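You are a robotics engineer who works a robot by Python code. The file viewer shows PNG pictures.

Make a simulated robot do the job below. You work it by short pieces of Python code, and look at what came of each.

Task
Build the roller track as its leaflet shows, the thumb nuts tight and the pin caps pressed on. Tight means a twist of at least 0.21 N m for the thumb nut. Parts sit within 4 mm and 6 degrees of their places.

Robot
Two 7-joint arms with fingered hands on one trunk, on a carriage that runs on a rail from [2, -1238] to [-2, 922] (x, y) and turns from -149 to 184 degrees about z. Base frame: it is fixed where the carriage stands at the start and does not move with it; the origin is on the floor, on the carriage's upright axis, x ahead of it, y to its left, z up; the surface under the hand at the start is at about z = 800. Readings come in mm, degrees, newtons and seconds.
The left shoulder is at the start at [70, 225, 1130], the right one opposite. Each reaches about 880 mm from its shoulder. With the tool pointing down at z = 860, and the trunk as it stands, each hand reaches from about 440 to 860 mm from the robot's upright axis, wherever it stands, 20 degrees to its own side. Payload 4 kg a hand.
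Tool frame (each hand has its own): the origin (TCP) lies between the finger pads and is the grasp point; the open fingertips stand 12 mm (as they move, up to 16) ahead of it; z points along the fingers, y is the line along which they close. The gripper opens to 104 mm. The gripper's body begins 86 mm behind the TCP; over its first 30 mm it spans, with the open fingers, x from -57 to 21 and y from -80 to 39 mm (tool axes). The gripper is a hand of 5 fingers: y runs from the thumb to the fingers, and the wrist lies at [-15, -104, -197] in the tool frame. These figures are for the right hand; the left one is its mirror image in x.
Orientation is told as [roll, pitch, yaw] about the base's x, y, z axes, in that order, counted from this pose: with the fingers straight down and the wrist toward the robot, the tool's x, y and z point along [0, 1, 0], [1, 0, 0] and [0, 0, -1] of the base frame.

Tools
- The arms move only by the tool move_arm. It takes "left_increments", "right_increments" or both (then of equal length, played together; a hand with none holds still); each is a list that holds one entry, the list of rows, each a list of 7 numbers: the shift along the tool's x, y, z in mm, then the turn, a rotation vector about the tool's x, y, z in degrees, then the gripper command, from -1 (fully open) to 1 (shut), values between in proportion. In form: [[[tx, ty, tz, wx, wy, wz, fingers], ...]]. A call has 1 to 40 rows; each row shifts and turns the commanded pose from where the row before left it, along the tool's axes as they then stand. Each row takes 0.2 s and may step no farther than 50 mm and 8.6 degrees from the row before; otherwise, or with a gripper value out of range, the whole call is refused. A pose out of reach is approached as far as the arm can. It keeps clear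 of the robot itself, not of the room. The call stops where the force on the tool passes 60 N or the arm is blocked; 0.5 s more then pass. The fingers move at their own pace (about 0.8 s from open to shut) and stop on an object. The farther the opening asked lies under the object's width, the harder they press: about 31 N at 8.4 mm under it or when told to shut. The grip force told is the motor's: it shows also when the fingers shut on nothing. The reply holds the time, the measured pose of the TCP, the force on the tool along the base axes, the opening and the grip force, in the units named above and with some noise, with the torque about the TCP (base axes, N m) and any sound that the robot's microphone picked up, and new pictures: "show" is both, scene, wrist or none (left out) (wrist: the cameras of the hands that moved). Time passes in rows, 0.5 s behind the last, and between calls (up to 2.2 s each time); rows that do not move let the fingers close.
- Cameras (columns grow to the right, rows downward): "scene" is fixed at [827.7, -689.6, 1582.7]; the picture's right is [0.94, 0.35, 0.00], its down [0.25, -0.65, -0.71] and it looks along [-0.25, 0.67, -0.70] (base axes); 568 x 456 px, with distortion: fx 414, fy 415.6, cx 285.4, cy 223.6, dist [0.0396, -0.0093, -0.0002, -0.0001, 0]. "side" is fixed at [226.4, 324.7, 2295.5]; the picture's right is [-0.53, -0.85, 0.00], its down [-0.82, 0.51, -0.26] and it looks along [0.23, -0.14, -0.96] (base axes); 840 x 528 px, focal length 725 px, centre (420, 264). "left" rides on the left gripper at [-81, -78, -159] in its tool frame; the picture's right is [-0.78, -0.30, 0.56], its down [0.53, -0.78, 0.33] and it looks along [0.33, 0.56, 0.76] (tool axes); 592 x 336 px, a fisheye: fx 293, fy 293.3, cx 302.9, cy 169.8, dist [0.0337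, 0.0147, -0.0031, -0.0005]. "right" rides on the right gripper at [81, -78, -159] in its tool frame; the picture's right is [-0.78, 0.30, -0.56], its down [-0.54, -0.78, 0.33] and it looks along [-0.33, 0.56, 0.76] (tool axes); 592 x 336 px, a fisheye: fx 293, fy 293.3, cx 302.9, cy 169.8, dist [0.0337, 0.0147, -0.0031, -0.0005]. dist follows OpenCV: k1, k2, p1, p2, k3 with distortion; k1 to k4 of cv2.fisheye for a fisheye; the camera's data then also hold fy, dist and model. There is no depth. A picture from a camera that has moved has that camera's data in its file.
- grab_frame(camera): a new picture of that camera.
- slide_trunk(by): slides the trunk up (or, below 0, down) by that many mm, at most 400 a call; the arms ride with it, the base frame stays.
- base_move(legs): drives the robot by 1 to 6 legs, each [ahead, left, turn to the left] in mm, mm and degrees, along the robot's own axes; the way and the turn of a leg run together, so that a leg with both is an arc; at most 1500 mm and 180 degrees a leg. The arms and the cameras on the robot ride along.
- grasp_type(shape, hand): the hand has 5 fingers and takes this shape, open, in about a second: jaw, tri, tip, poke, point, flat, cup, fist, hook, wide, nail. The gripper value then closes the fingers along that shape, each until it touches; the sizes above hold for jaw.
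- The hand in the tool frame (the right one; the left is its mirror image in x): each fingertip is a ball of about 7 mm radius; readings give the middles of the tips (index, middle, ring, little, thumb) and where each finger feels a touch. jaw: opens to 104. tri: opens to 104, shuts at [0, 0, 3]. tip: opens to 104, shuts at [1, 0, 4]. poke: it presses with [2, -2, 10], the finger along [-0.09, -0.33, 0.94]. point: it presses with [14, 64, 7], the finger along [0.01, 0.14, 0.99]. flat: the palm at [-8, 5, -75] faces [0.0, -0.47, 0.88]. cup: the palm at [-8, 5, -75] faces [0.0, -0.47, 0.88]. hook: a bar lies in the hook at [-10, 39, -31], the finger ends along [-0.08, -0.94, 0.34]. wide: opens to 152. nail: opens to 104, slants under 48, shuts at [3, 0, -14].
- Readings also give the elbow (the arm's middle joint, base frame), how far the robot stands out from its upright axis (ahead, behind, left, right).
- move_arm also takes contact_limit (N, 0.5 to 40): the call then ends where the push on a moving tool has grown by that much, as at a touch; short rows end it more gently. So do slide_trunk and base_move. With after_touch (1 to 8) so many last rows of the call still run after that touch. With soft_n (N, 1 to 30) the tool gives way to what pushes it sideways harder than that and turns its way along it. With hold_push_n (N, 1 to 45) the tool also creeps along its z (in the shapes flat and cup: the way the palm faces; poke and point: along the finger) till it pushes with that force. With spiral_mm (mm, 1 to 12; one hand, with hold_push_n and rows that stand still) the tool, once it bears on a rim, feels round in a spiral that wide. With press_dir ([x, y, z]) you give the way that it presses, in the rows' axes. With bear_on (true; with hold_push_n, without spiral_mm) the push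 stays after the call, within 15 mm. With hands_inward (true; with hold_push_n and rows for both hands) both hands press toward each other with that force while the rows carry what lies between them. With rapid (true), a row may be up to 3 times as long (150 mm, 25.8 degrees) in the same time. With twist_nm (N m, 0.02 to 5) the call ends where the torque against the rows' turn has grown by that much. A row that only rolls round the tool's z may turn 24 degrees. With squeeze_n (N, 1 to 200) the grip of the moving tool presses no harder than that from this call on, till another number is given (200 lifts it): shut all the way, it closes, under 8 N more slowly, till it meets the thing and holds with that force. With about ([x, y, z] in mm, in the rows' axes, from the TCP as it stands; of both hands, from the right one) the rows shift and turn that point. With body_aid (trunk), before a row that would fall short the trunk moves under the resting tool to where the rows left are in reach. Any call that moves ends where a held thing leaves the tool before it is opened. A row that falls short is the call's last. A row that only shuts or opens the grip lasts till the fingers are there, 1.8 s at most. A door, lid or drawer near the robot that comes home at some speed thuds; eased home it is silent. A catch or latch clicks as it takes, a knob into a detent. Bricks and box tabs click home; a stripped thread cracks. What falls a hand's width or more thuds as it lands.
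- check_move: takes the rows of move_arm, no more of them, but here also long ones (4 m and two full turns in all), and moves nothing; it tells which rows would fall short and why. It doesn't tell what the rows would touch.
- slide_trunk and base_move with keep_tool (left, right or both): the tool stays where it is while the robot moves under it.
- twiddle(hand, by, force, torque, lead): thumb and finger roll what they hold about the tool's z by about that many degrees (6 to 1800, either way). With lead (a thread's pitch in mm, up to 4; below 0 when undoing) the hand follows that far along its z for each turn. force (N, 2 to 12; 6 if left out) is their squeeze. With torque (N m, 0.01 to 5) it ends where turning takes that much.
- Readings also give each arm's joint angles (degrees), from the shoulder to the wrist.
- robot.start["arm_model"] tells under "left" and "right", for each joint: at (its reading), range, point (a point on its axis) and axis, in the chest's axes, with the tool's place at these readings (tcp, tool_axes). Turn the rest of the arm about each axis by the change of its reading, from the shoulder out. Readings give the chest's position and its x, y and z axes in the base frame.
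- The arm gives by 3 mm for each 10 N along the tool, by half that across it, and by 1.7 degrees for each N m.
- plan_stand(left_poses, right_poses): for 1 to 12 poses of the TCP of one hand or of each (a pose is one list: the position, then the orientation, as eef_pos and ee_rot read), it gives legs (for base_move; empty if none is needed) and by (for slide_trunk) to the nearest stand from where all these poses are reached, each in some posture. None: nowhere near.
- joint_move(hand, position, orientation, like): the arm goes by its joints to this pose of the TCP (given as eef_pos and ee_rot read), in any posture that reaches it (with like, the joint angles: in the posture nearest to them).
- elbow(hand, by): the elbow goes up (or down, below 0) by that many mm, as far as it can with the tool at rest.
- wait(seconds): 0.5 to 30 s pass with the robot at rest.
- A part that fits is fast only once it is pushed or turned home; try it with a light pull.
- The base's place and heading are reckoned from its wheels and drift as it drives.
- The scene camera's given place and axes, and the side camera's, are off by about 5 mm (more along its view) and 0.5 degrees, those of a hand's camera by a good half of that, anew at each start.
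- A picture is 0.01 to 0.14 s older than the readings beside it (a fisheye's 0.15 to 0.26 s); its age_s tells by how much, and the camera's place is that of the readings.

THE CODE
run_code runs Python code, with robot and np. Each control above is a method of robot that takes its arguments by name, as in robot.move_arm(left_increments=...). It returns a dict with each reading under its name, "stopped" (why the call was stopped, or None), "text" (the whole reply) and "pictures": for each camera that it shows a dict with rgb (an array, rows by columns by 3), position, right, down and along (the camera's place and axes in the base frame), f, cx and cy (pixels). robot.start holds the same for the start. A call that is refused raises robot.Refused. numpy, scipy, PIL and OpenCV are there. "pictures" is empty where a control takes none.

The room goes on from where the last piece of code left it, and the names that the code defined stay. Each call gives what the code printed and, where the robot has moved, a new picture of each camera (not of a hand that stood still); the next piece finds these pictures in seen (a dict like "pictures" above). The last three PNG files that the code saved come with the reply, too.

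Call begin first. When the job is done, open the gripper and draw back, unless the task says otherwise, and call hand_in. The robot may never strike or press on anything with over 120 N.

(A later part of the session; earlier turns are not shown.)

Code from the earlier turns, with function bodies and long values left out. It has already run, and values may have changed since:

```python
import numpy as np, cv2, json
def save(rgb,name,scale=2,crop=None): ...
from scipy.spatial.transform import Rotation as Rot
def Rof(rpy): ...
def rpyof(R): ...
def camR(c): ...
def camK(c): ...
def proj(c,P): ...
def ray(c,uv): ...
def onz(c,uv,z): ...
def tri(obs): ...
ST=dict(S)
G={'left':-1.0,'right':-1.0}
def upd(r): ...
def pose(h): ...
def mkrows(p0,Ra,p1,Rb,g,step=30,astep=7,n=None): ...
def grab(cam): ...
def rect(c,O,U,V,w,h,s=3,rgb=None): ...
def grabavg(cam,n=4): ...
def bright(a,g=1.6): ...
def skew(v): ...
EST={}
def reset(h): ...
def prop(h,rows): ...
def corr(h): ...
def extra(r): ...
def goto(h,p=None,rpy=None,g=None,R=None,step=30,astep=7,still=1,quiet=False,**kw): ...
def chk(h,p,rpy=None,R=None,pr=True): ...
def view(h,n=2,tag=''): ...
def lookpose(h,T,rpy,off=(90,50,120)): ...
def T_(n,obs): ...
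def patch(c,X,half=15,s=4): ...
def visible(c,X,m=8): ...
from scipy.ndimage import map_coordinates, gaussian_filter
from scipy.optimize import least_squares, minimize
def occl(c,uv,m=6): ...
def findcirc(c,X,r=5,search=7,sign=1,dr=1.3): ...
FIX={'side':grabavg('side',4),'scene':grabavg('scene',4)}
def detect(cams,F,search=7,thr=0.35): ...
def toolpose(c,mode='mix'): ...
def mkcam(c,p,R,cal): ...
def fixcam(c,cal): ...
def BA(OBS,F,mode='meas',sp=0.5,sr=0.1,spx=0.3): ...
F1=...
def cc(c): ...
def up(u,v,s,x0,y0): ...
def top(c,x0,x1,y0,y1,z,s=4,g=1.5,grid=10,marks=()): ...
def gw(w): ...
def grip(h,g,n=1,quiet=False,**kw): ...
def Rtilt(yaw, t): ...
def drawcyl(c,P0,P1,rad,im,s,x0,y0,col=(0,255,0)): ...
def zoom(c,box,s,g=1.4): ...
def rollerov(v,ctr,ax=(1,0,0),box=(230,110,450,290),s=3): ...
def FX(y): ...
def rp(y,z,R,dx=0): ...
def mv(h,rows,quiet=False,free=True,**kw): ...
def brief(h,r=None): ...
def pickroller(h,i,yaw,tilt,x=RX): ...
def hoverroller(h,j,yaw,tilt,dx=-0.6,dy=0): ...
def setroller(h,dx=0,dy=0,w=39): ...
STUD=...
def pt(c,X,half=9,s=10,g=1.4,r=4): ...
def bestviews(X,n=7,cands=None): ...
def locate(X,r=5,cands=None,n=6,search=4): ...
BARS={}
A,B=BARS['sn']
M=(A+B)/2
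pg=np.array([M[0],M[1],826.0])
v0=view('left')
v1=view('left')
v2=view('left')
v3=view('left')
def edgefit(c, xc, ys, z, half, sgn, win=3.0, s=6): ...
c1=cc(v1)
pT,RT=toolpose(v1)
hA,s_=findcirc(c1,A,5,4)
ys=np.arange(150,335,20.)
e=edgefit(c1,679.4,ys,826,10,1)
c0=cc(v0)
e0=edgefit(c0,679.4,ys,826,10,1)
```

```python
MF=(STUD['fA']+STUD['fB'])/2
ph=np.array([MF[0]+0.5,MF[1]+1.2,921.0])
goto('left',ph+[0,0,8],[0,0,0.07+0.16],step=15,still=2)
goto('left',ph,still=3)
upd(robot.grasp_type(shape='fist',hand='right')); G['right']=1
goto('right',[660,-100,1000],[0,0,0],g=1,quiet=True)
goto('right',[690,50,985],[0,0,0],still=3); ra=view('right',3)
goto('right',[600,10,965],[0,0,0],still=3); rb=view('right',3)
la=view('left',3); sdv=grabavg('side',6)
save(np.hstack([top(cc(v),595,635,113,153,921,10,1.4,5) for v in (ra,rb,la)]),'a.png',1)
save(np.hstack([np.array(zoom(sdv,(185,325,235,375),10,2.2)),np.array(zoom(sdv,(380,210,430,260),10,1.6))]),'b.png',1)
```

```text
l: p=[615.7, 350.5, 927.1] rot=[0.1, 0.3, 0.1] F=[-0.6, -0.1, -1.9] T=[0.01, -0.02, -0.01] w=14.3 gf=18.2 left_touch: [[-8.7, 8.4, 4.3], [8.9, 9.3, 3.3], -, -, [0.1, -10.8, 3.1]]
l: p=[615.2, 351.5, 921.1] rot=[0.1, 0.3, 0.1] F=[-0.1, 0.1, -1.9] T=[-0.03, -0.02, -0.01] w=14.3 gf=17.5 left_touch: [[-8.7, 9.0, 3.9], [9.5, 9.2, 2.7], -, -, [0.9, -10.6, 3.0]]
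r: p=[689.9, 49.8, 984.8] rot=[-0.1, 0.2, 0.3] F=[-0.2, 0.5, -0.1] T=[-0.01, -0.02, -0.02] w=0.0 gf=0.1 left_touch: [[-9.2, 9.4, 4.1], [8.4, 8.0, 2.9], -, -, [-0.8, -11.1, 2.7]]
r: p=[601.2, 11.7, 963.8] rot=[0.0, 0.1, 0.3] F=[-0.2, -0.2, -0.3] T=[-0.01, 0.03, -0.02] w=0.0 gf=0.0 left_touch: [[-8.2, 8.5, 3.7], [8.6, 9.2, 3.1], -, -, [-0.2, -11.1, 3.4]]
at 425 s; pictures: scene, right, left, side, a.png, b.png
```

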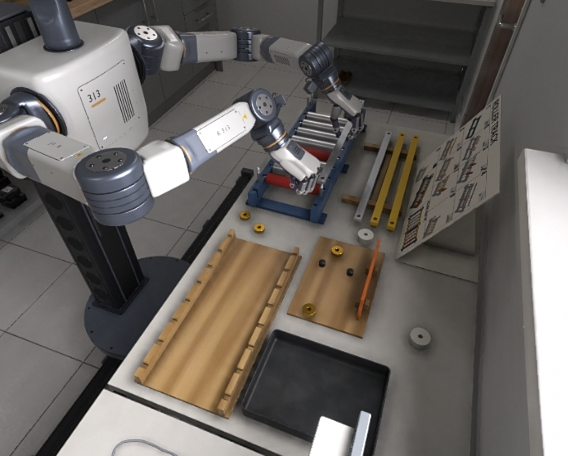

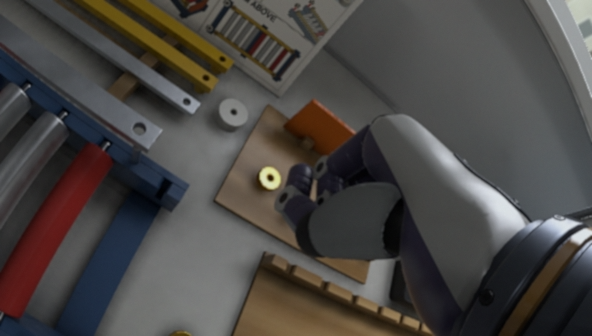

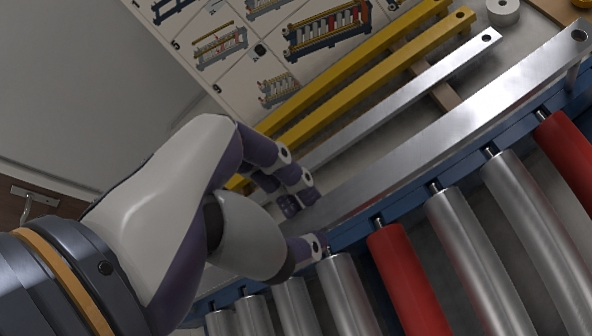

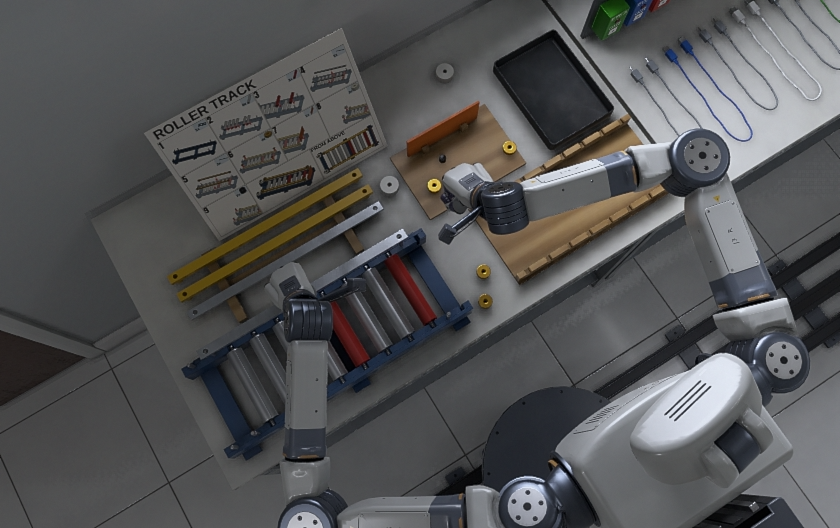

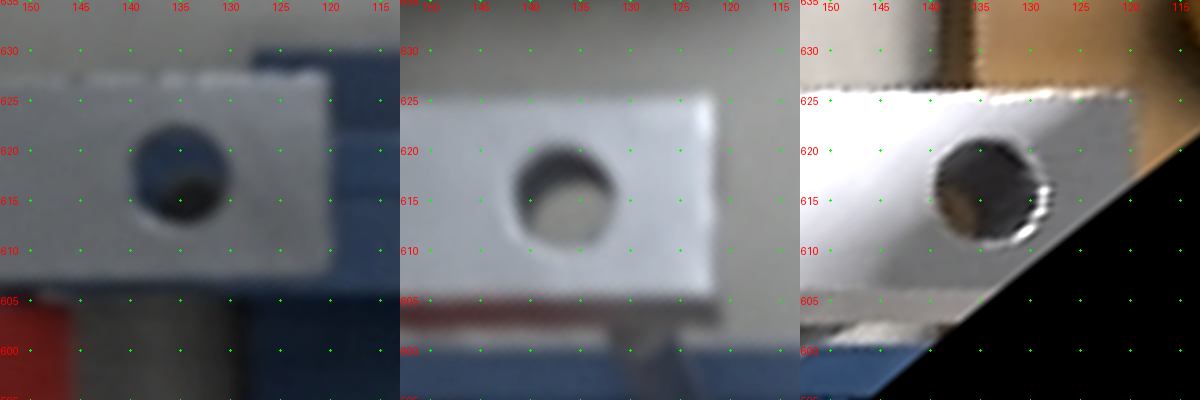

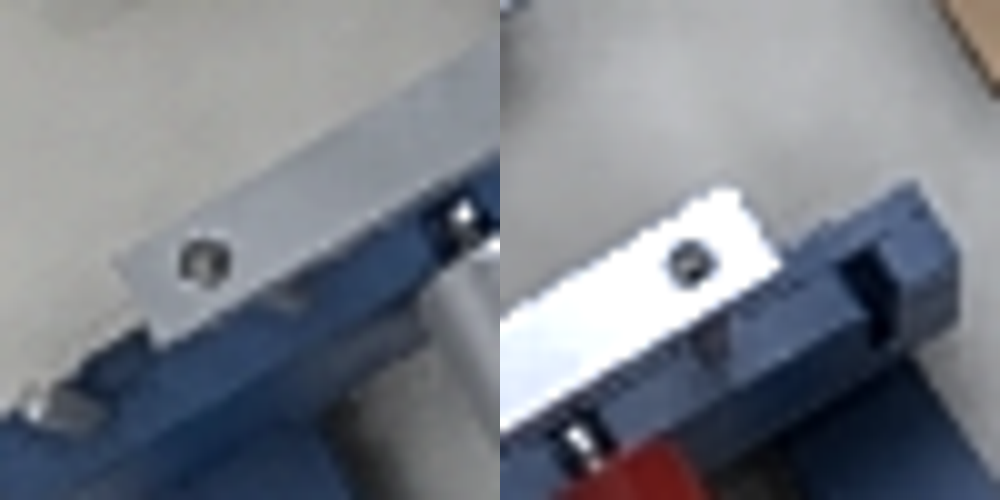

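```python
REF={n:F1[n].copy() for n in('w1','n1','n3','n4')}
for n in BARS: REF[n+'A'],REF[n+'B']=BARS[n][0].copy(),BARS[n][1].copy()
def anchor(v,names=None,sp=0.8,sr=0.12,pr=True,spx=0.25):
    c=cc(v) if v.get('hand') else v
    O=detect({0:c},{n:REF[n] for n in (names or REF) if n in REF},search=3,thr=0.5)
    if not O: 
        if pr: print('no anchors')
        return c
    X=np.array([REF[o[1]] for o in O]); U=np.array([o[2] for o in O])
    f=lambda x:np.r_[((proj(fixcam(c,x),X)-U)/spx).ravel(),x[:3]/sp,x[3:]/sr]
    s=least_squares(f,np.zeros(6),loss='soft_l1')
    if pr: print('anchor',[o[1] for o in O],s.x,'res px',np.abs(f(s.x)[:-6]*spx).max())
    return fixcam(c,s.x)
# side camera: first rough fit from hand-picked points, then refine
s0=FIX['side']
pts={'n1':(434,185.5),'n3':(483.5,271),'w1':(389,184.5),'yfB':(175,276.3),'snB':(204.7,330),'n4':(485.3,300.7)}
f=lambda x:np.r_[(proj(fixcam(s0,x),np.array([REF[n] for n in pts]))-np.array(list(pts.values()))).ravel()/.5,x[:3]/6,x[3:]/.5]
x=least_squares(f,np.zeros(6)).x; s1=fixcam(s0,x); print(x)
SIDE=anchor(s1,sp=4,sr=.4,spx=0.15)
def sidecam(n=6):
    v=grabavg('side',n); d=dict(SIDE); d['rgb']=v['rgb']; return d
print([ (n,findcirc(SIDE,REF[n],5,3)[0]-REF[n]) for n in REF])
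del REF['snA'],REF['snB']
cs=[anchor(v) for v in(ra,rb,la)]
obs=[(c,proj(c,findcirc(c,[616,135,921],5,4)[0])[0]) for c in cs]
print(tri(obs)); 
sdc=dict(SIDE); sdc['rgb']=sdv['rgb']
print(findcirc(sdc,[616,135,921],5,4),findcirc(sdc,[614,565,921],5,4))
```

```text
[ 0.05  1.17 -4.94  0.02  0.03  0.02]
anchor ['w1', 'n1', 'n3', 'n4', 'snA', 'snB', 'sfA', 'sfB', 'ynA', 'ynB', 'yfA', 'yfB'] [-3.16  3.08 -1.92 -0.1  -0.1  -0.04] res px 1.1246899333127658
[('w1', array([-0.5 , -0.19,  0.  ])), ('n1', array([ 0.38, -0.5 ,  0.  ])), ('n3', array([ 0.62, -0.06,  0.  ])), ('n4', array([1.94, 1.88, 0.  ])), ('snA', array([-0.31,  0.06,  0.  ])), ('snB', array([0.25, 0.06, 0.  ])), ('sfA', array([-0.25, -0.5 ,  0.  ])), ('sfB', array([-0.38,  0.31,  0.  ])), ('ynA', array([-0.25, -0.44,  0.  ])), ('ynB', array([0.25, 0.56, 0.  ])), ('yfA', array([-0.38, -0.19,  0.  ])), ('yfB', array([-0.19,  0.  ,  0.  ]))]
anchor ['w1', 'n1', 'sfA', 'ynA', 'yfA'] [ 0.02 -0.19 -0.21 -0.01  0.01 -0.02] res px 0.1972485504244048
anchor ['w1', 'n1', 'sfA', 'ynA', 'yfA'] [ 0.42 -0.59 -0.1  -0.02 -0.04 -0.12] res px 0.23913883424330606
anchor ['sfA', 'ynA'] [ 0.04  0.28 -0.15  0.04  0.    0.01] res px 0.10363052815131368
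(array([616.85, 135.19, 920.38]), [0.7, 0.8, 0.2])
(array([615.56, 135.5 , 921.  ]), np.float64(1.0058370294902532)) (array([612.88, 565.75, 921.  ]), np.float64(0.7548220637511841))
at 425 s; pictures: none, as the robot has not moved
```

```python
def nudge(h,d=(0,0,0),yaw=0,roll=0,pitch=0,**kw):
    R=Rot.from_euler('xyz',[roll,pitch,yaw],degrees=True).as_matrix()@EST[h]['R']
    kw.setdefault('still',3); kw.setdefault('free',False)
    return goto(h,EST[h]['p']+np.array(d,float),R=R,**kw)
def holes(z,SA,SB,hand=True,show=True):
    sdc=sidecam(); a,sa=findcirc(sdc,[SA[0],SA[1],z],5,5); b,sb=findcirc(sdc,[SB[0],SB[1],z],5,5)
    print('side A',(a-SA)[:2],round(sa,2),'B',(b-SB)[:2],round(sb,2))
    ims=[pt(sdc,[SB[0],SB[1],z],15,10,2.2,5),pt(sdc,[SA[0],SA[1],z],15,10,1.5,5)]
    if hand:
        for hh in('right','left'):
            c=anchor(view(hh,3),pr=False); a2,s2=findcirc(c,[SA[0],SA[1],z],5,5); print(hh,'A',(a2-SA)[:2],round(s2,2))
            ims.append(pt(c,[SA[0],SA[1],z],15,10,1.5,5))
    if show: save(np.hstack(ims),'a.png',1)
goto('right',[690,50,965],[0,0,0],still=2,quiet=True)
nudge('left',[0.1,-2.4,-2.5],yaw=-0.33)
holes(918,STUD['fA'],STUD['fB'])
```

```text
l: p=[615.4, 349.4, 917.3] rot=[0.1, 0.3, 0.2] F=[0.1, -0.4, -1.9] T=[0.02, 0.03, 0.01] w=13.5 gf=18.1 left_touch: [[-7.9, 7.9, 4.5], [8.7, 8.1, 4.4], -, -, [1.5, -12.5, 2.7]]
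side A [-4.19 -0.38] 1.02 B [3.06 0.56] 0.66
right A [-0.5  -0.12] 0.88
left A [ 0.81 -0.44] 0.93
at 427 s; pictures: scene, right, side, a.png
```

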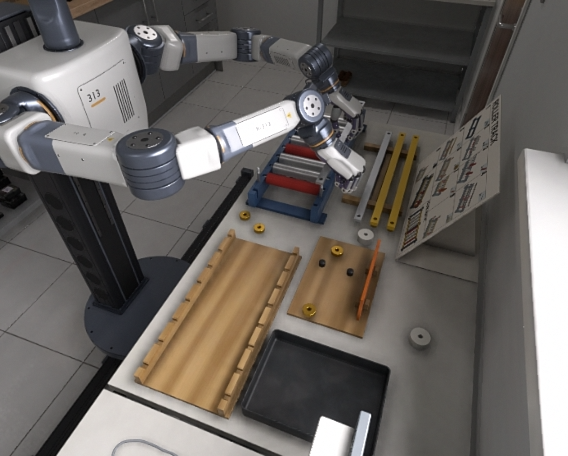

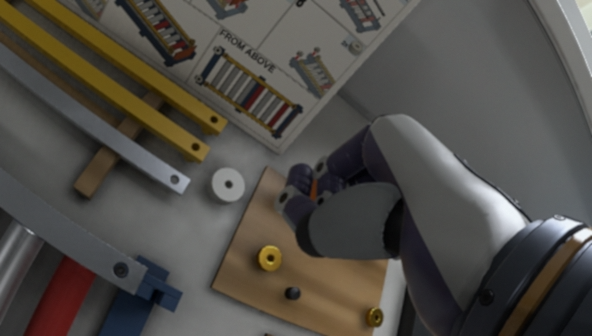

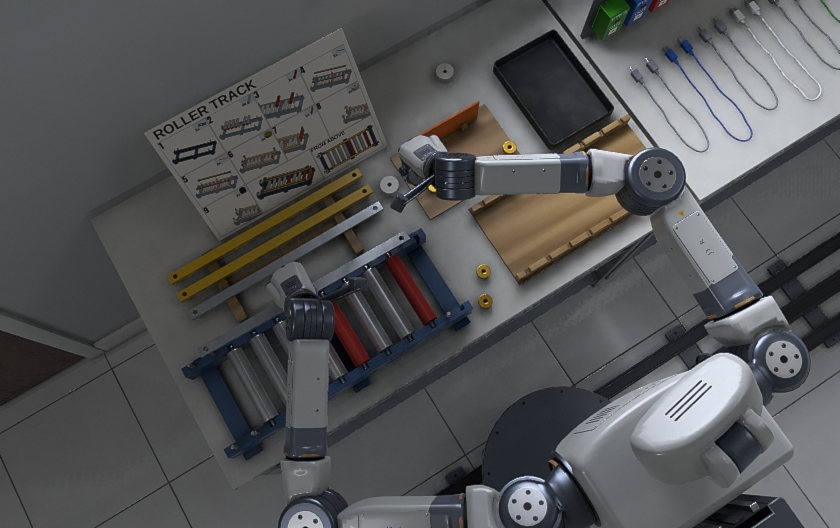

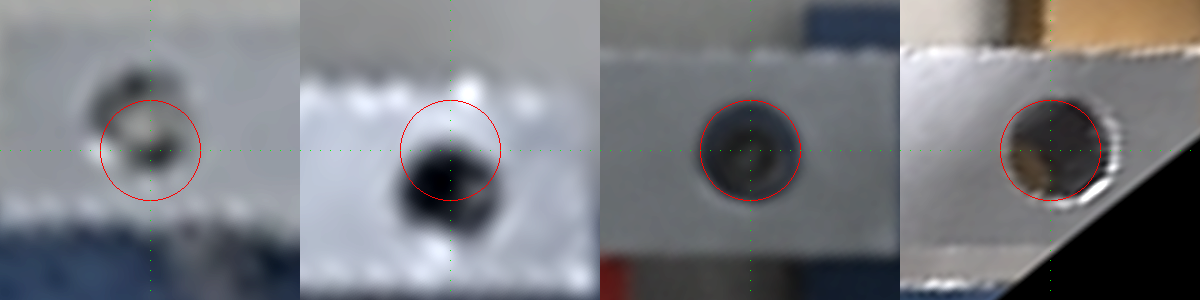

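```python
SA,SB=STUD['fA'],STUD['fB']
for k in range(6):
    sdc=sidecam(1); a,sa=findcirc(sdc,[SA[0],SA[1],918],5,6); b,sb=findcirc(sdc,[SB[0],SB[1],918],5,6)
    c=anchor(view('right',1),pr=False); a2,s2=findcirc(c,[SA[0],SA[1],918],5,6)
    r=upd(robot.wait(seconds=0.5))
    print(r['time_s'],(a-SA)[:2],(b-SB)[:2],(a2-SA)[:2],r['left_ee_rot'],r['left_eef_pos'])
holes(918,SA,SB)
```

```text
427.4 [-4.19 -0.38] [3.06 0.56] [-0.44 -0.06] [0.1, 0.3, 0.1] [615.5, 349.3, 917.4]
427.9 [1.75 6.5 ] [-1.25 -1.25] [-1.88  6.5 ] [0.1, 0.3, 0.1] [615.5, 349.3, 917.4]
428.4 [2.  6.5] [-1.   -1.38] [-1.81  6.5 ] [0.1, 0.3, 0.1] [615.5, 349.3, 917.4]
428.9 [1.75 6.5 ] [-0.75 -6.5 ] [-1.19  6.5 ] [0.1, 0.3, 0.1] [615.5, 349.4, 917.4]
429.5 [1.81 6.5 ] [-1.06 -1.38] [0.56 6.5 ] [0.1, 0.3, 0.1] [615.5, 349.4, 917.4]
430.0 [1.56 6.5 ] [-1.06 -1.12] [1.  6.5] [0.1, 0.3, 0.0] [615.6, 349.3, 917.4]
side A [2.31 5.5 ] 0.21 B [-1.   -1.38] 0.19
right A [-0.56  4.38] 0.28
left A [1.88 4.25] 0.56
at 430 s; pictures: scene, side, a.png
```

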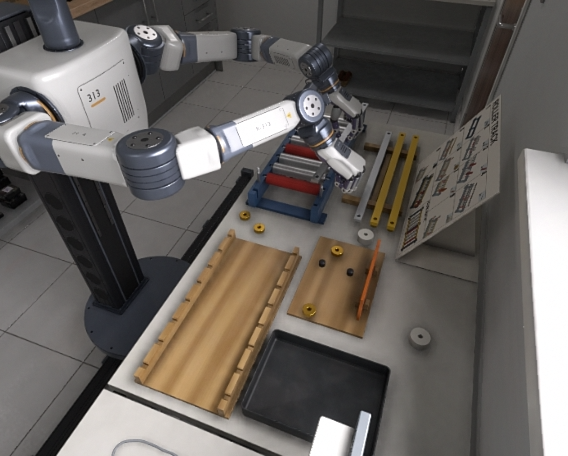

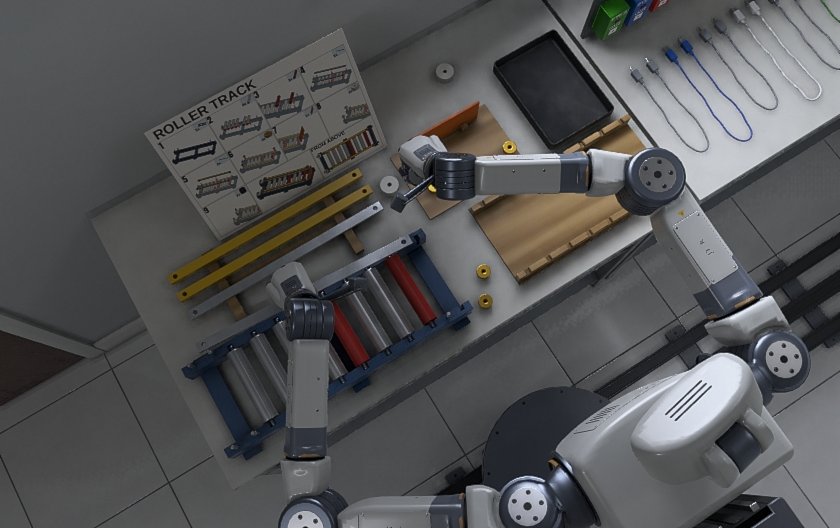

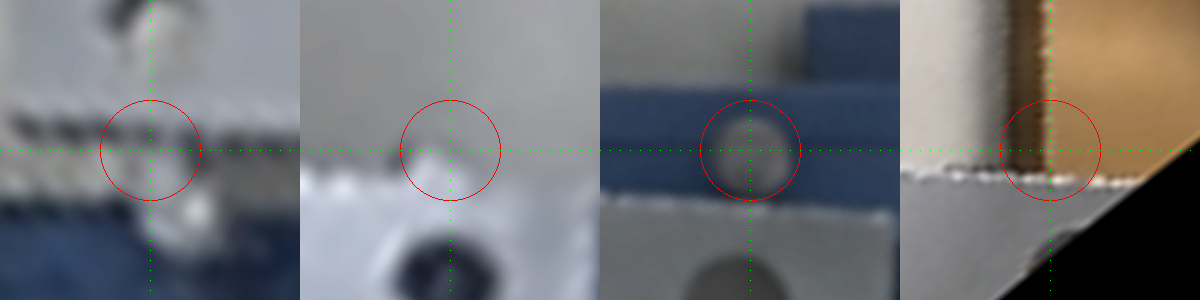

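```python
def sideholes(z,ctr,yaw=0,search=16):
    sdc=sidecam(2); d=np.array([-np.sin(np.radians(yaw)),np.cos(np.radians(yaw)),0])*215; c=np.array([ctr[0],ctr[1],z])
    a,sa=findcirc(sdc,c-d,5,search); b,sb=findcirc(sdc,c+d,5,search)
    return a,b,round(sa,2),round(sb,2)
print(ST['left_fingertips'],ST['left_width'])
nudge('left',[0,0,6])
for k in range(5):
    r=upd(robot.wait(seconds=1.0)); print(sideholes(923,MF,-3.5,8),r['left_fingertips'][:2],r['left_fingertips'][4])
v=view('left'); save(np.array(zoom(v,(230,120,400,290),5)),'a.png',1)
```

```text
[[-7.9, 12.2, 3.6], [9.1, 13.2, 3.3], [25.5, -4.4, -66.3], [36.6, -6.0, -69.3], [0.6, -16.7, 2.8]] 13.7
l: p=[616.7, 346.8, 923.5] rot=[0.0, 0.3, 0.0] F=[0.5, -0.1, -1.8] T=[-0.05, -0.01, -0.09] w=13.8 gf=17.8 left_touch: [[-8.2, 8.6, 4.4], [9.0, 8.7, 4.2], -, -, [0.3, -12.2, 3.3]]
(array([603.64, 132.53, 923.  ]), array([626.76, 562.79, 923.  ]), np.float64(0.99), np.float64(0.3)) [[-7.9, 12.2, 3.6], [9.1, 13.2, 3.3]] [0.6, -16.7, 2.8]
(array([603.51, 132.59, 923.  ]), array([626.58, 562.72, 923.  ]), np.float64(0.99), np.float64(0.31)) [[-7.9, 12.2, 3.6], [9.1, 13.2, 3.3]] [0.6, -16.7, 2.8]
(array([606.01, 141.09, 923.  ]), array([627.26, 567.04, 923.  ]), np.float64(0.39), np.float64(0.11)) [[-9.8, 13.1, 4.1], [8.4, 12.2, 3.1]] [-2.0, -15.8, 3.8]
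(array([610.07, 136.9 , 923.  ]), array([626.45, 567.54, 923.  ]), np.float64(0.56), np.float64(0.1)) [[-9.8, 13.1, 4.1], [8.3, 12.3, 3.1]] [-1.5, -16.7, 2.5]
(array([600.14, 127.84, 923.  ]), array([622.14, 563.35, 923.  ]), np.float64(0.38), np.float64(0.26)) [[-9.8, 13.1, 4.1], [7.6, 13.4, 2.8]] [-0.3, -16.6, 2.9]
at 436 s; pictures: scene, left, side, a.png
```

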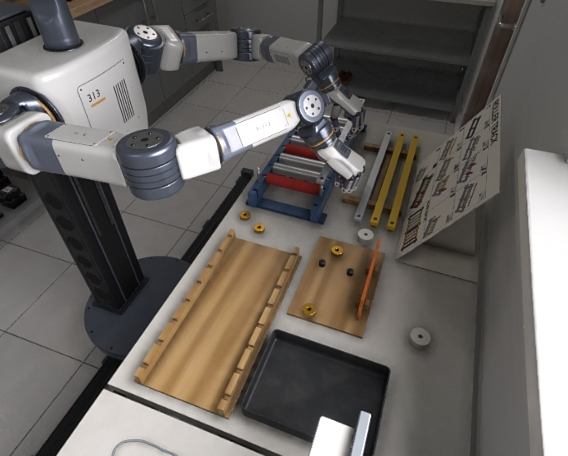

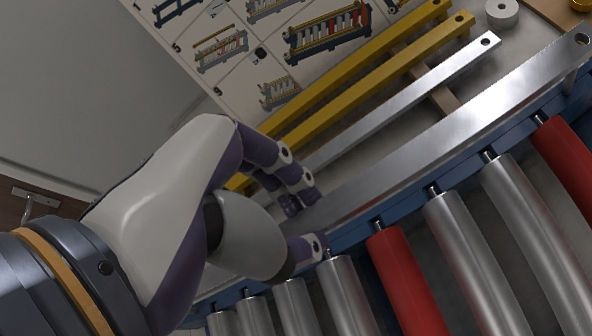

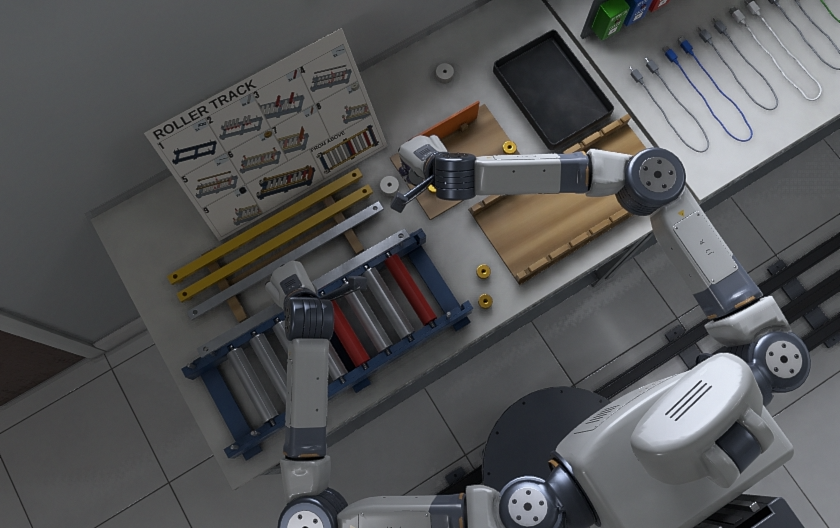

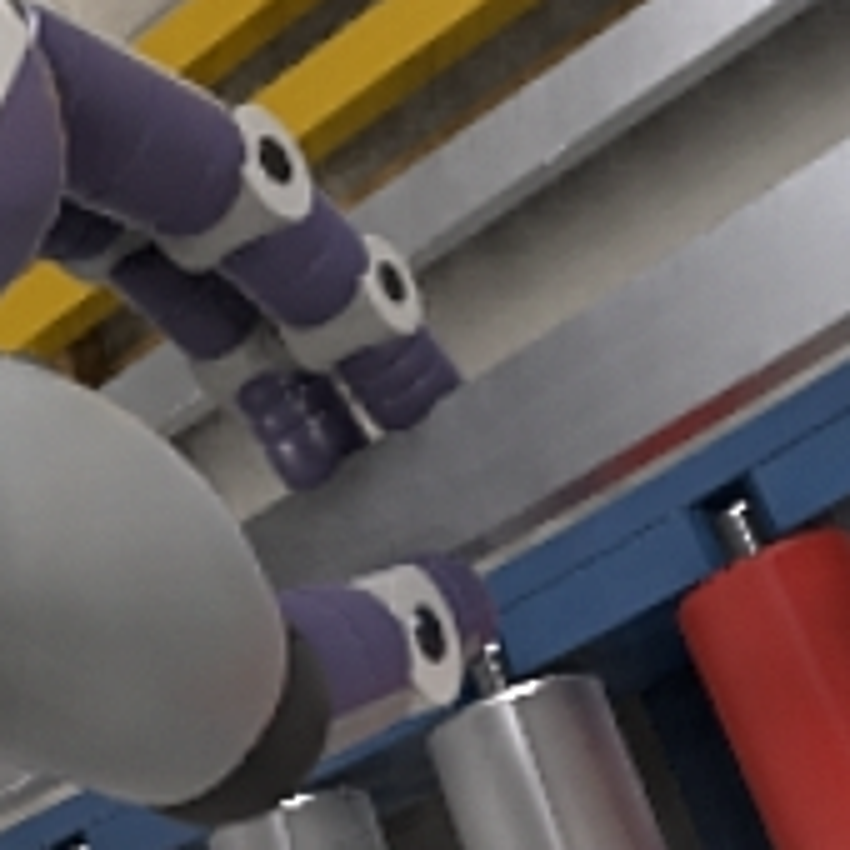

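```python
def watch(z,ctr,n=10,dt=0.7,h='left'):
    for k in range(n):
        r=upd(robot.wait(seconds=dt)); a,b,sa,sb=sideholes(z,ctr,0,16); print(r['time_s'],a[:2],b[:2],sa,sb,r[h+'_grasp_force'],r[h+'_width'])
watch(923,MF,3)
grip('left',1,3,squeeze_n=200)
watch(923,MF,14)
```

```text
436.5 [614.39 131.88] [615.58 563.31] 0.79 0.62 18.1 14.4
437.2 [614.14 131.94] [615.95 563.12] 0.82 0.58 18.2 14.4
437.9 [614.2  131.88] [615.95 563.06] 0.81 0.58 17.9 14.4
l: p=[616.4, 346.7, 923.6] rot=[0.1, 0.3, 0.1] F=[-0.2, 0.0, -2.3] T=[-0.05, -0.02, -0.02] w=10.5 gf=30.8 left_touch: [[-11.7, 6.2, 3.0], [15.3, 8.0, 3.4], -, -, [2.3, -13.5, 3.4]]
439.7 [626.7  133.81] [603.76 563.31] 0.79 0.82 31.0 9.9
440.4 [626.83 134.5 ] [602.89 563.88] 0.85 0.77 30.7 10.0
441.1 [626.83 134.56] [602.76 563.94] 0.85 0.77 31.2 10.0
441.8 [626.83 134.56] [602.95 563.88] 0.84 0.78 30.6 10.0
442.5 [626.76 134.56] [602.95 563.88] 0.85 0.78 30.7 10.0
443.2 [626.83 134.56] [602.89 563.94] 0.85 0.78 31.3 10.0
443.9 [626.83 134.56] [602.83 563.94] 0.85 0.77 31.3 10.0
444.6 [626.76 134.56] [602.95 563.88] 0.84 0.78 30.7 10.0
445.3 [610.58 134.94] [604.01 547.69] 0.91 0.4 31.0 10.0
446.0 [602.39 144.75] [600.64 551.06] 0.46 0.45 31.0 9.4
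446.7 [598.26 136.19] [600.45 550.81] 1.01 0.44 30.5 10.9
447.4 [598.64 135.19] [600.95 551.75] 0.97 0.46 31.0 10.4
448.1 [598.89 134.5 ] [600.76 551.  ] 0.94 0.47 31.0 10.4
448.8 [602.14 144.56] [600.51 550.88] 0.44 0.45 31.2 8.3
at 449 s; pictures: scene, left, side
```

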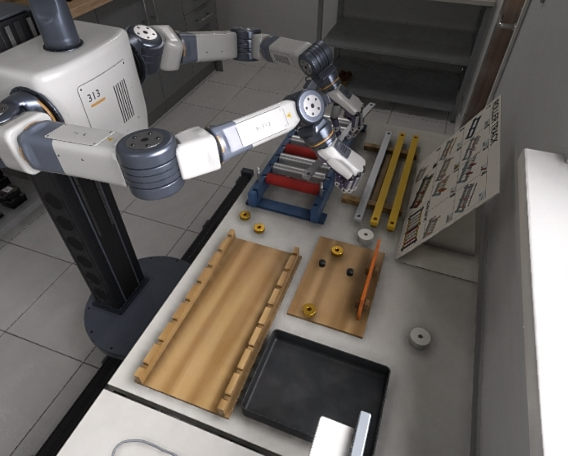

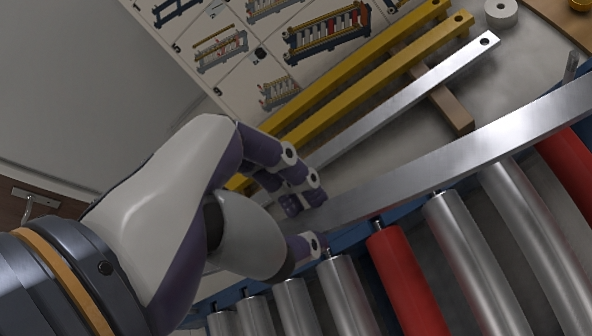

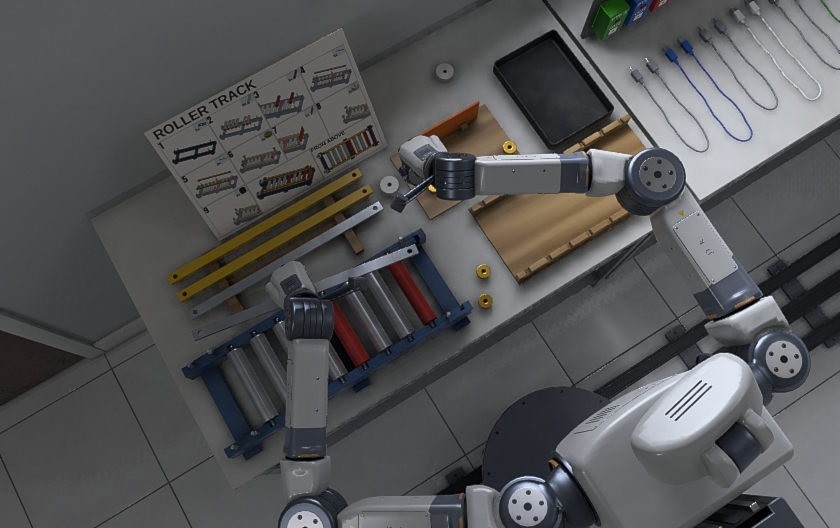

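```python
print(ST['left_fingertips'])
grip('left',1,3,squeeze_n=8); print(ST['left_fingertips'])
def stripyaw():
    sdc=sidecam(2); best=[]
    for yaw in(-12,-8,-4,0,4,8):
        d=np.array([-np.sin(np.radians(yaw)),np.cos(np.radians(yaw)),0])*215; c=np.r_[EST['left']['p'][:2],EST['left']['p'][2]]
        a,sa=findcirc(sdc,c-d,5,9); best.append((sa,a))
    sa,a=max(best,key=lambda t:t[0]); d=c-a; return round(float(np.degrees(np.arctan2(-d[0],d[1]))),2),round(float(sa),2)
for k in range(10):
    r=upd(robot.wait(seconds=0.8)); print(r['time_s'],stripyaw(),r['left_width'],r['left_grasp_force'])
v=view('left'); save(np.array(zoom(v,(230,120,400,290),5)),'a.png',1)
```

```text
[[-10.9, 10.8, 2.8], [3.6, 12.9, 3.6], [25.5, -4.4, -66.3], [36.6, -6.0, -69.3], [0.9, -15.2, 3.0]]
l: p=[615.7, 347.9, 924.0] rot=[0.2, 0.2, 0.0] F=[-0.2, -0.3, -1.8] T=[-0.01, 0.0, -0.07] w=12.4 gf=8.7 left_touch: [[-9.2, 8.2, 4.1], [9.7, 9.0, 3.5], -, -, [-0.4, -12.8, 4.0]]
[[-9.5, 12.5, 4.0], [10.4, 14.0, 3.8], [25.5, -4.4, -66.3], [37.2, -6.4, -71.2], [0.3, -17.2, 3.5]]
450.8 (-4.48, 1.0) 12.7 7.6
451.6 (-4.49, 0.98) 12.7 8.1
452.4 (-4.49, 0.99) 12.7 7.9
453.2 (-4.47, 0.99) 12.7 8.6
454.0 (-4.51, 1.0) 12.6 8.2
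454.8 (-4.51, 0.99) 12.6 8.2
455.6 (-4.51, 1.0) 12.6 8.5
456.4 (-4.51, 0.99) 12.6 8.1
457.2 (-4.49, 1.0) 12.6 8.0
458.0 (-4.51, 1.0) 12.6 8.2
at 458 s; pictures: scene, left, side, a.png
```

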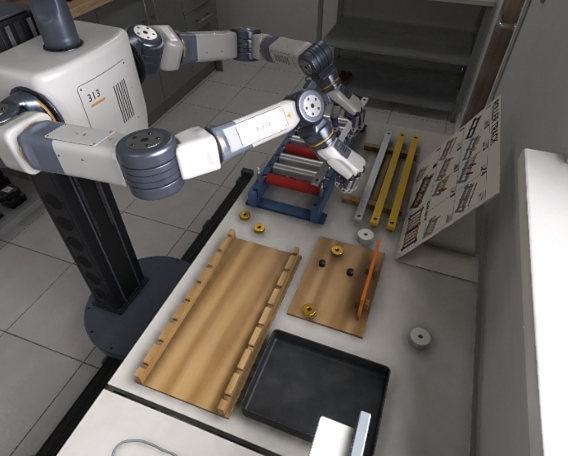

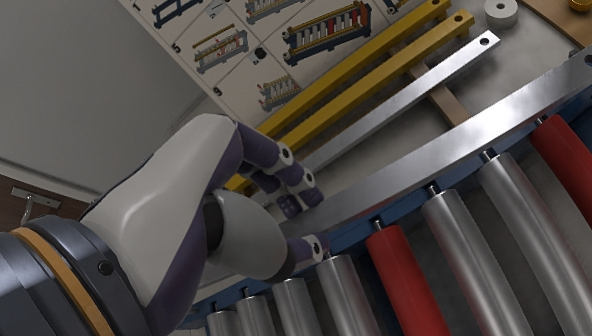

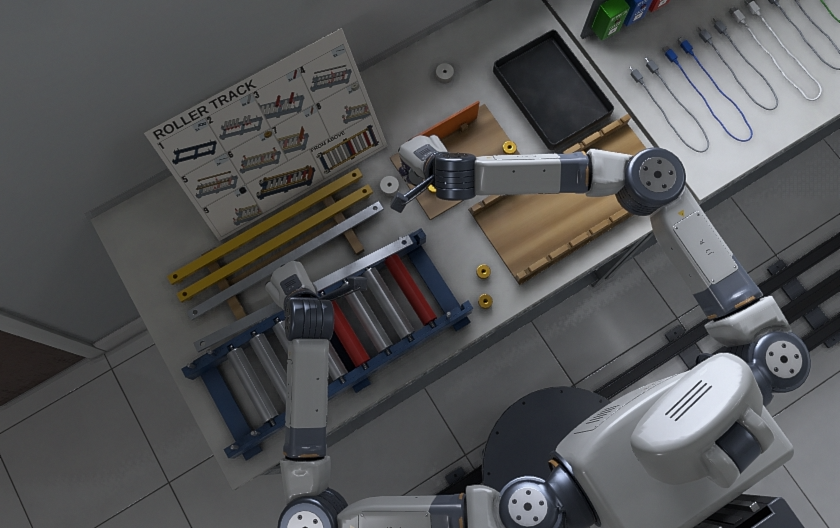

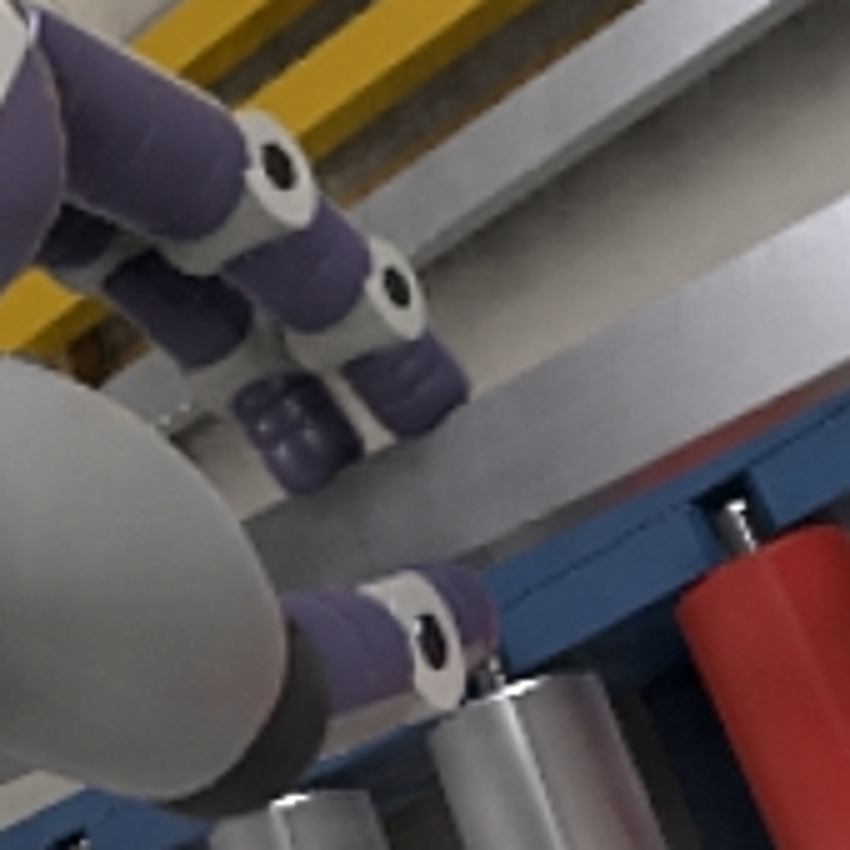

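```python
nudge('left',[1.5,0,0],yaw=4.4,astep=0.7)
def holes3(z,SA,SB,search=6,use=('right','left')):
    sdc=sidecam(4); cams=[sdc]+[anchor(view(hh,2),pr=False) for hh in use]; obs=[]
    for c in cams:
        X,s_=findcirc(c,[SA[0],SA[1],z],5,search); obs.append((c,proj(c,X)[0])); print('  ',(X-SA)[:2],round(s_,2),end='')
    A3,e=tri(obs); zc=z; zB=2*zc-A3[2]
    b,sb=findcirc(sdc,[SB[0],SB[1],zB],5,search)
    print('\nA',A3,e,'dA',(A3-SA)[:2],'dB',(b-SB)[:2],'zB',zB,round(sb,2))
    ims=[pt(sdc,[SB[0],SB[1],zB],15,10,2.2,5)]+[pt(c,[SA[0],SA[1],A3[2]],15,10,1.5,5) for c in cams]
    save(np.hstack(ims),'a.png',1); return A3,b
A3,B3=holes3(923,SA,SB)
```

```text
l: p=[616.2, 347.8, 923.8] rot=[0.0, 0.3, 4.1] F=[-0.2, 0.4, -1.9] T=[0.01, -0.02, -0.06] w=11.3 gf=7.7 left_touch: [[-8.0, 5.8, 3.9], [10.0, 8.6, 3.9], -, -, [0.0, -13.2, 4.2]]
   [-1.75 -3.31] 0.23   [1.25 6.5 ] 0.55   [ 4.5 -6.5] 0.45
A [613.49 135.28 933.91] [5.2, 4.4, 0.9] dA [-1.51  2.28] dB [ 4.19 -4.81] zB 912.0869167051783 0.21
at 460 s; pictures: scene, left, side, a.png
```

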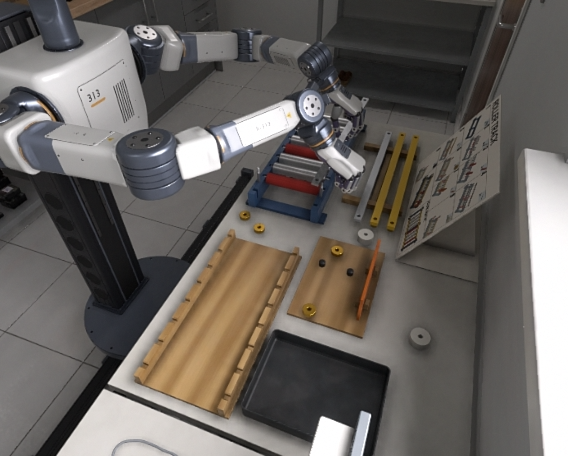

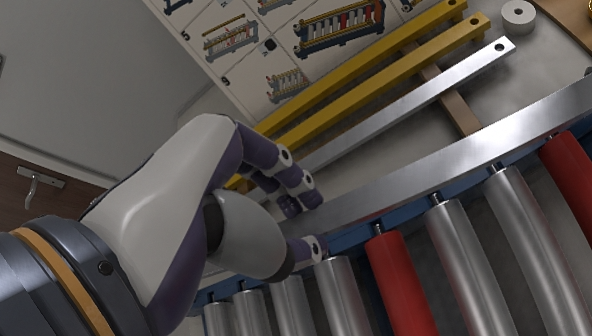

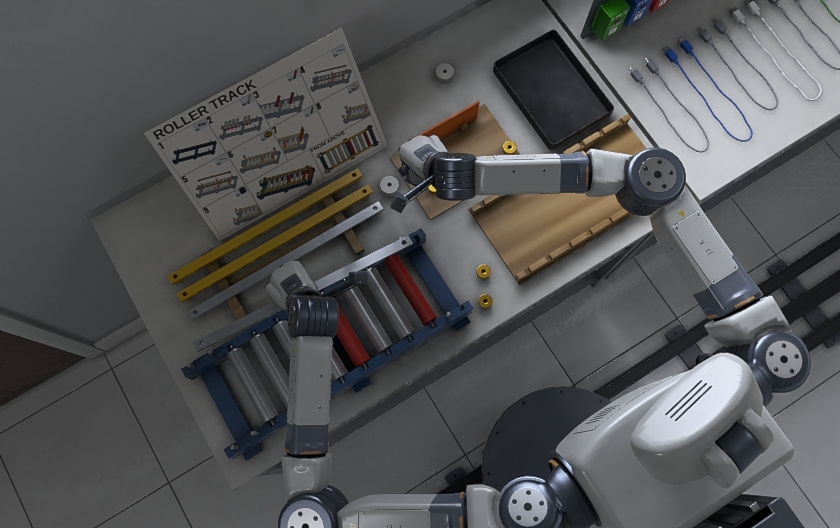

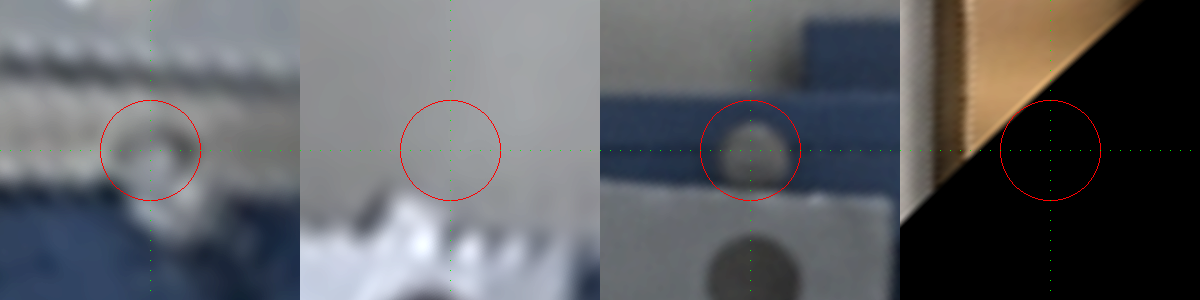

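```python
r1=anchor(view('right',2),pr=False)
goto('right',[560,0,960],[0,-15,20],still=3); r2=anchor(view('right',2))
scv=grabavg('scene',4); lv=view('left',2)
save(np.hstack([np.array(zoom(r2,(0,0,296,230),3,1.5)),np.array(zoom(scv,(280,80,395,195),6,1.5))]),'a.png',1)
sdc=sidecam(3)
Xa,s_=findcirc(r1,[601,133,915],5,6); Xs,s2=findcirc(sdc,[598,135,915],5,6); Xb,s3=findcirc(r2,[599,133,912],5,8); print(Xa,s_,Xs,s2,Xb,s3)
print(tri([(r1,proj(r1,Xa)[0]),(r2,proj(r2,Xb)[0])]),tri([(r1,proj(r1,Xa)[0]),(sdc,proj(sdc,Xs)[0])]))
```

```text
r: p=[561.0, 0.3, 960.2] rot=[0.1, -15.1, 19.9] F=[-0.4, -0.2, 0.1] T=[-0.02, 0.01, 0.0] w=0.0 gf=0.1 left_touch: [[-8.4, 6.4, 4.2], [10.2, 9.3, 3.9], -, -, [0.0, -12.4, 4.1]]
anchor ['w1', 'n3', 'sfA'] [ 0.37  0.08  0.17  0.02 -0.07 -0.03] res px 0.1295828762653457
[601.19 132.69 915.  ] 0.7327849421217382 [601.   133.25 915.  ] 1.027766703747942 [603.31 133.56 912.  ] 0.912649660266497
(array([601.21, 132.58, 914.05]), [0.1, 0.1]) (array([601.23, 132.89, 913.8 ]), [0.2, 0.2])
at 462 s; pictures: scene, right, side, a.png
```

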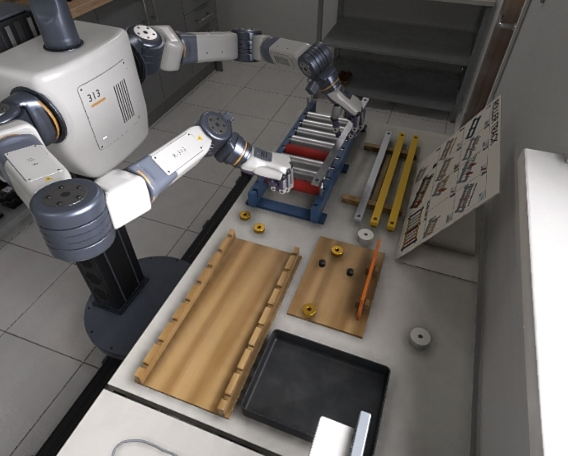

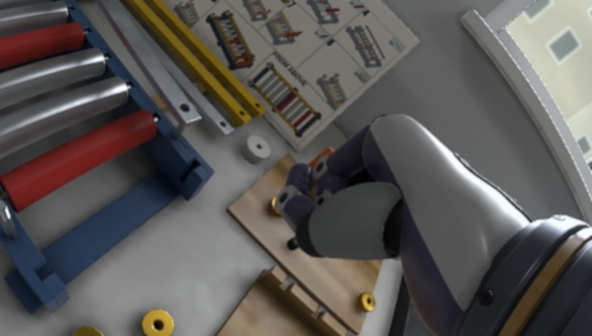

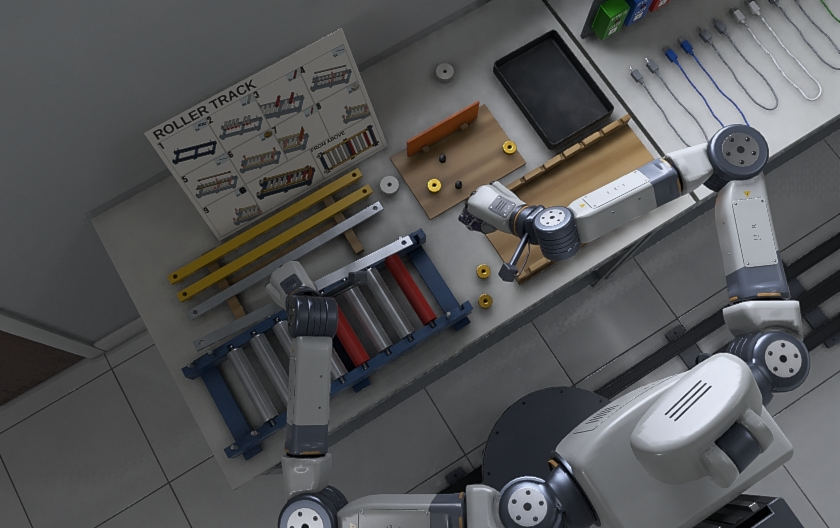

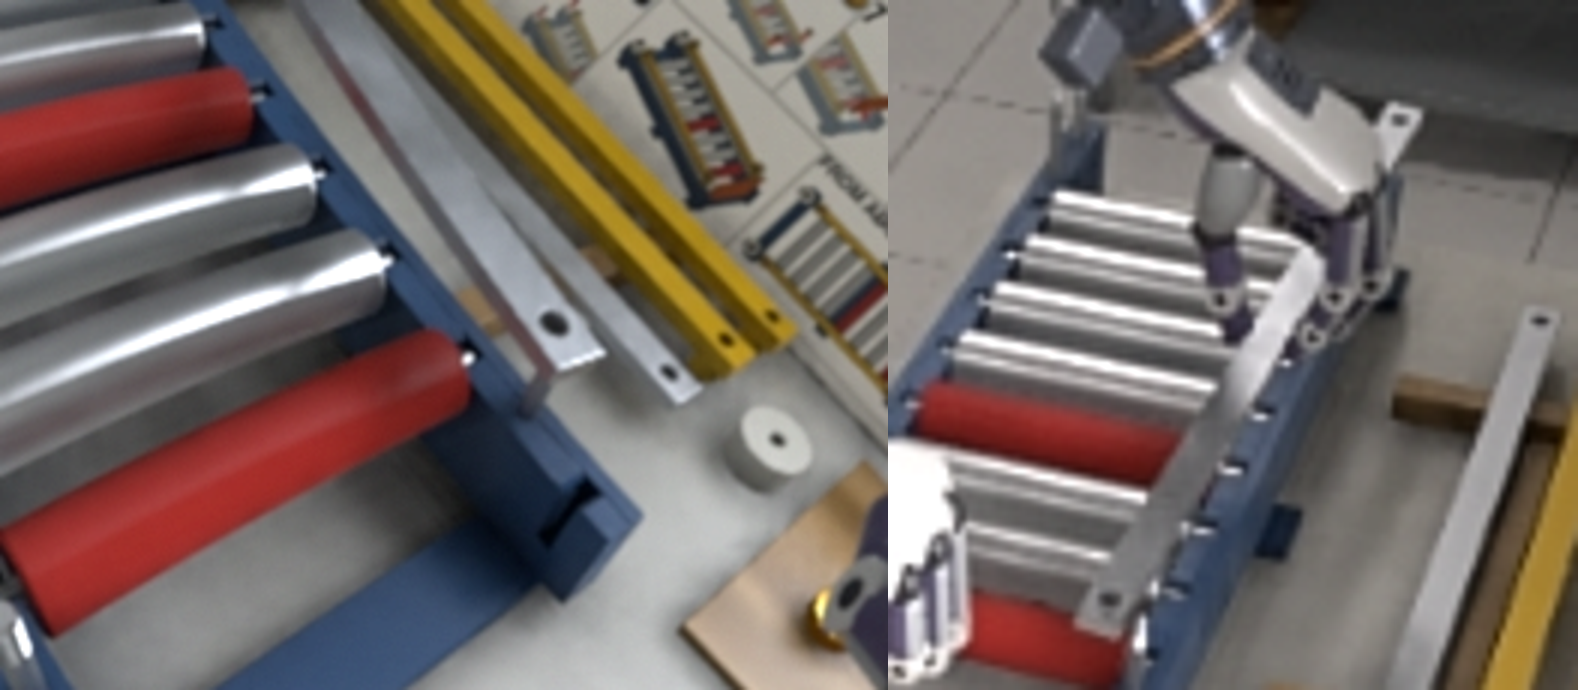

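```python
goto('right',[690,50,975],[0,0,0],still=1,quiet=True)
nudge('left',[-1.0,0,0],yaw=-4.4,astep=0.7,quiet=True)
nudge('left',[0,0,7],step=2)
def holeA(z,SA,search=14,cam='right'):
    c=anchor(view(cam,1),pr=False); X,s_=findcirc(c,[SA[0],SA[1],z],5,search); return X,s_,c
for k in range(10):
    r=upd(robot.wait(seconds=1.0)); X,s_,c=holeA(921,SA); print(r['time_s'],(X-SA)[:2],round(s_,2),r['left_width'],r['left_grasp_force'],r['left_ft_torque'])
```

```text
l: p=[616.1, 348.5, 931.0] rot=[0.1, 0.1, -0.1] F=[0.1, 0.3, -1.9] T=[-0.02, -0.01, 0.01] w=13.1 gf=7.9 left_touch: [[-7.5, 7.5, 4.6], [9.7, 9.0, 4.4], -, -, [-0.7, -12.3, 4.6]]
468.1 [-13.62  -0.38] 0.81 12.7 8.0 [-0.01, 0.0, 0.0]
469.1 [-13.69  -0.56] 0.82 12.7 8.2 [0.0, 0.01, -0.02]
470.1 [-13.62  -0.44] 0.82 12.7 7.5 [-0.01, 0.01, 0.02]
471.1 [-2.06  7.44] 0.49 13.0 8.4 [-0.02, 0.02, -0.02]
472.1 [-2.5  7. ] 0.5 13.0 7.9 [0.01, -0.02, 0.0]
473.1 [-2.25  7.31] 0.51 13.0 8.1 [0.01, -0.03, -0.01]
474.1 [-13.62  -0.75] 0.78 12.4 8.1 [0.01, 0.0, 0.0]
475.1 [-13.69  -0.69] 0.78 12.4 7.6 [0.0, 0.03, -0.02]
476.1 [-14.5   -0.31] 0.75 12.9 8.3 [0.03, -0.03, 0.0]
477.1 [-14.5   -0.12] 0.63 12.9 7.9 [0.0, 0.02, 0.0]
at 477 s; pictures: scene, right, left, side
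```

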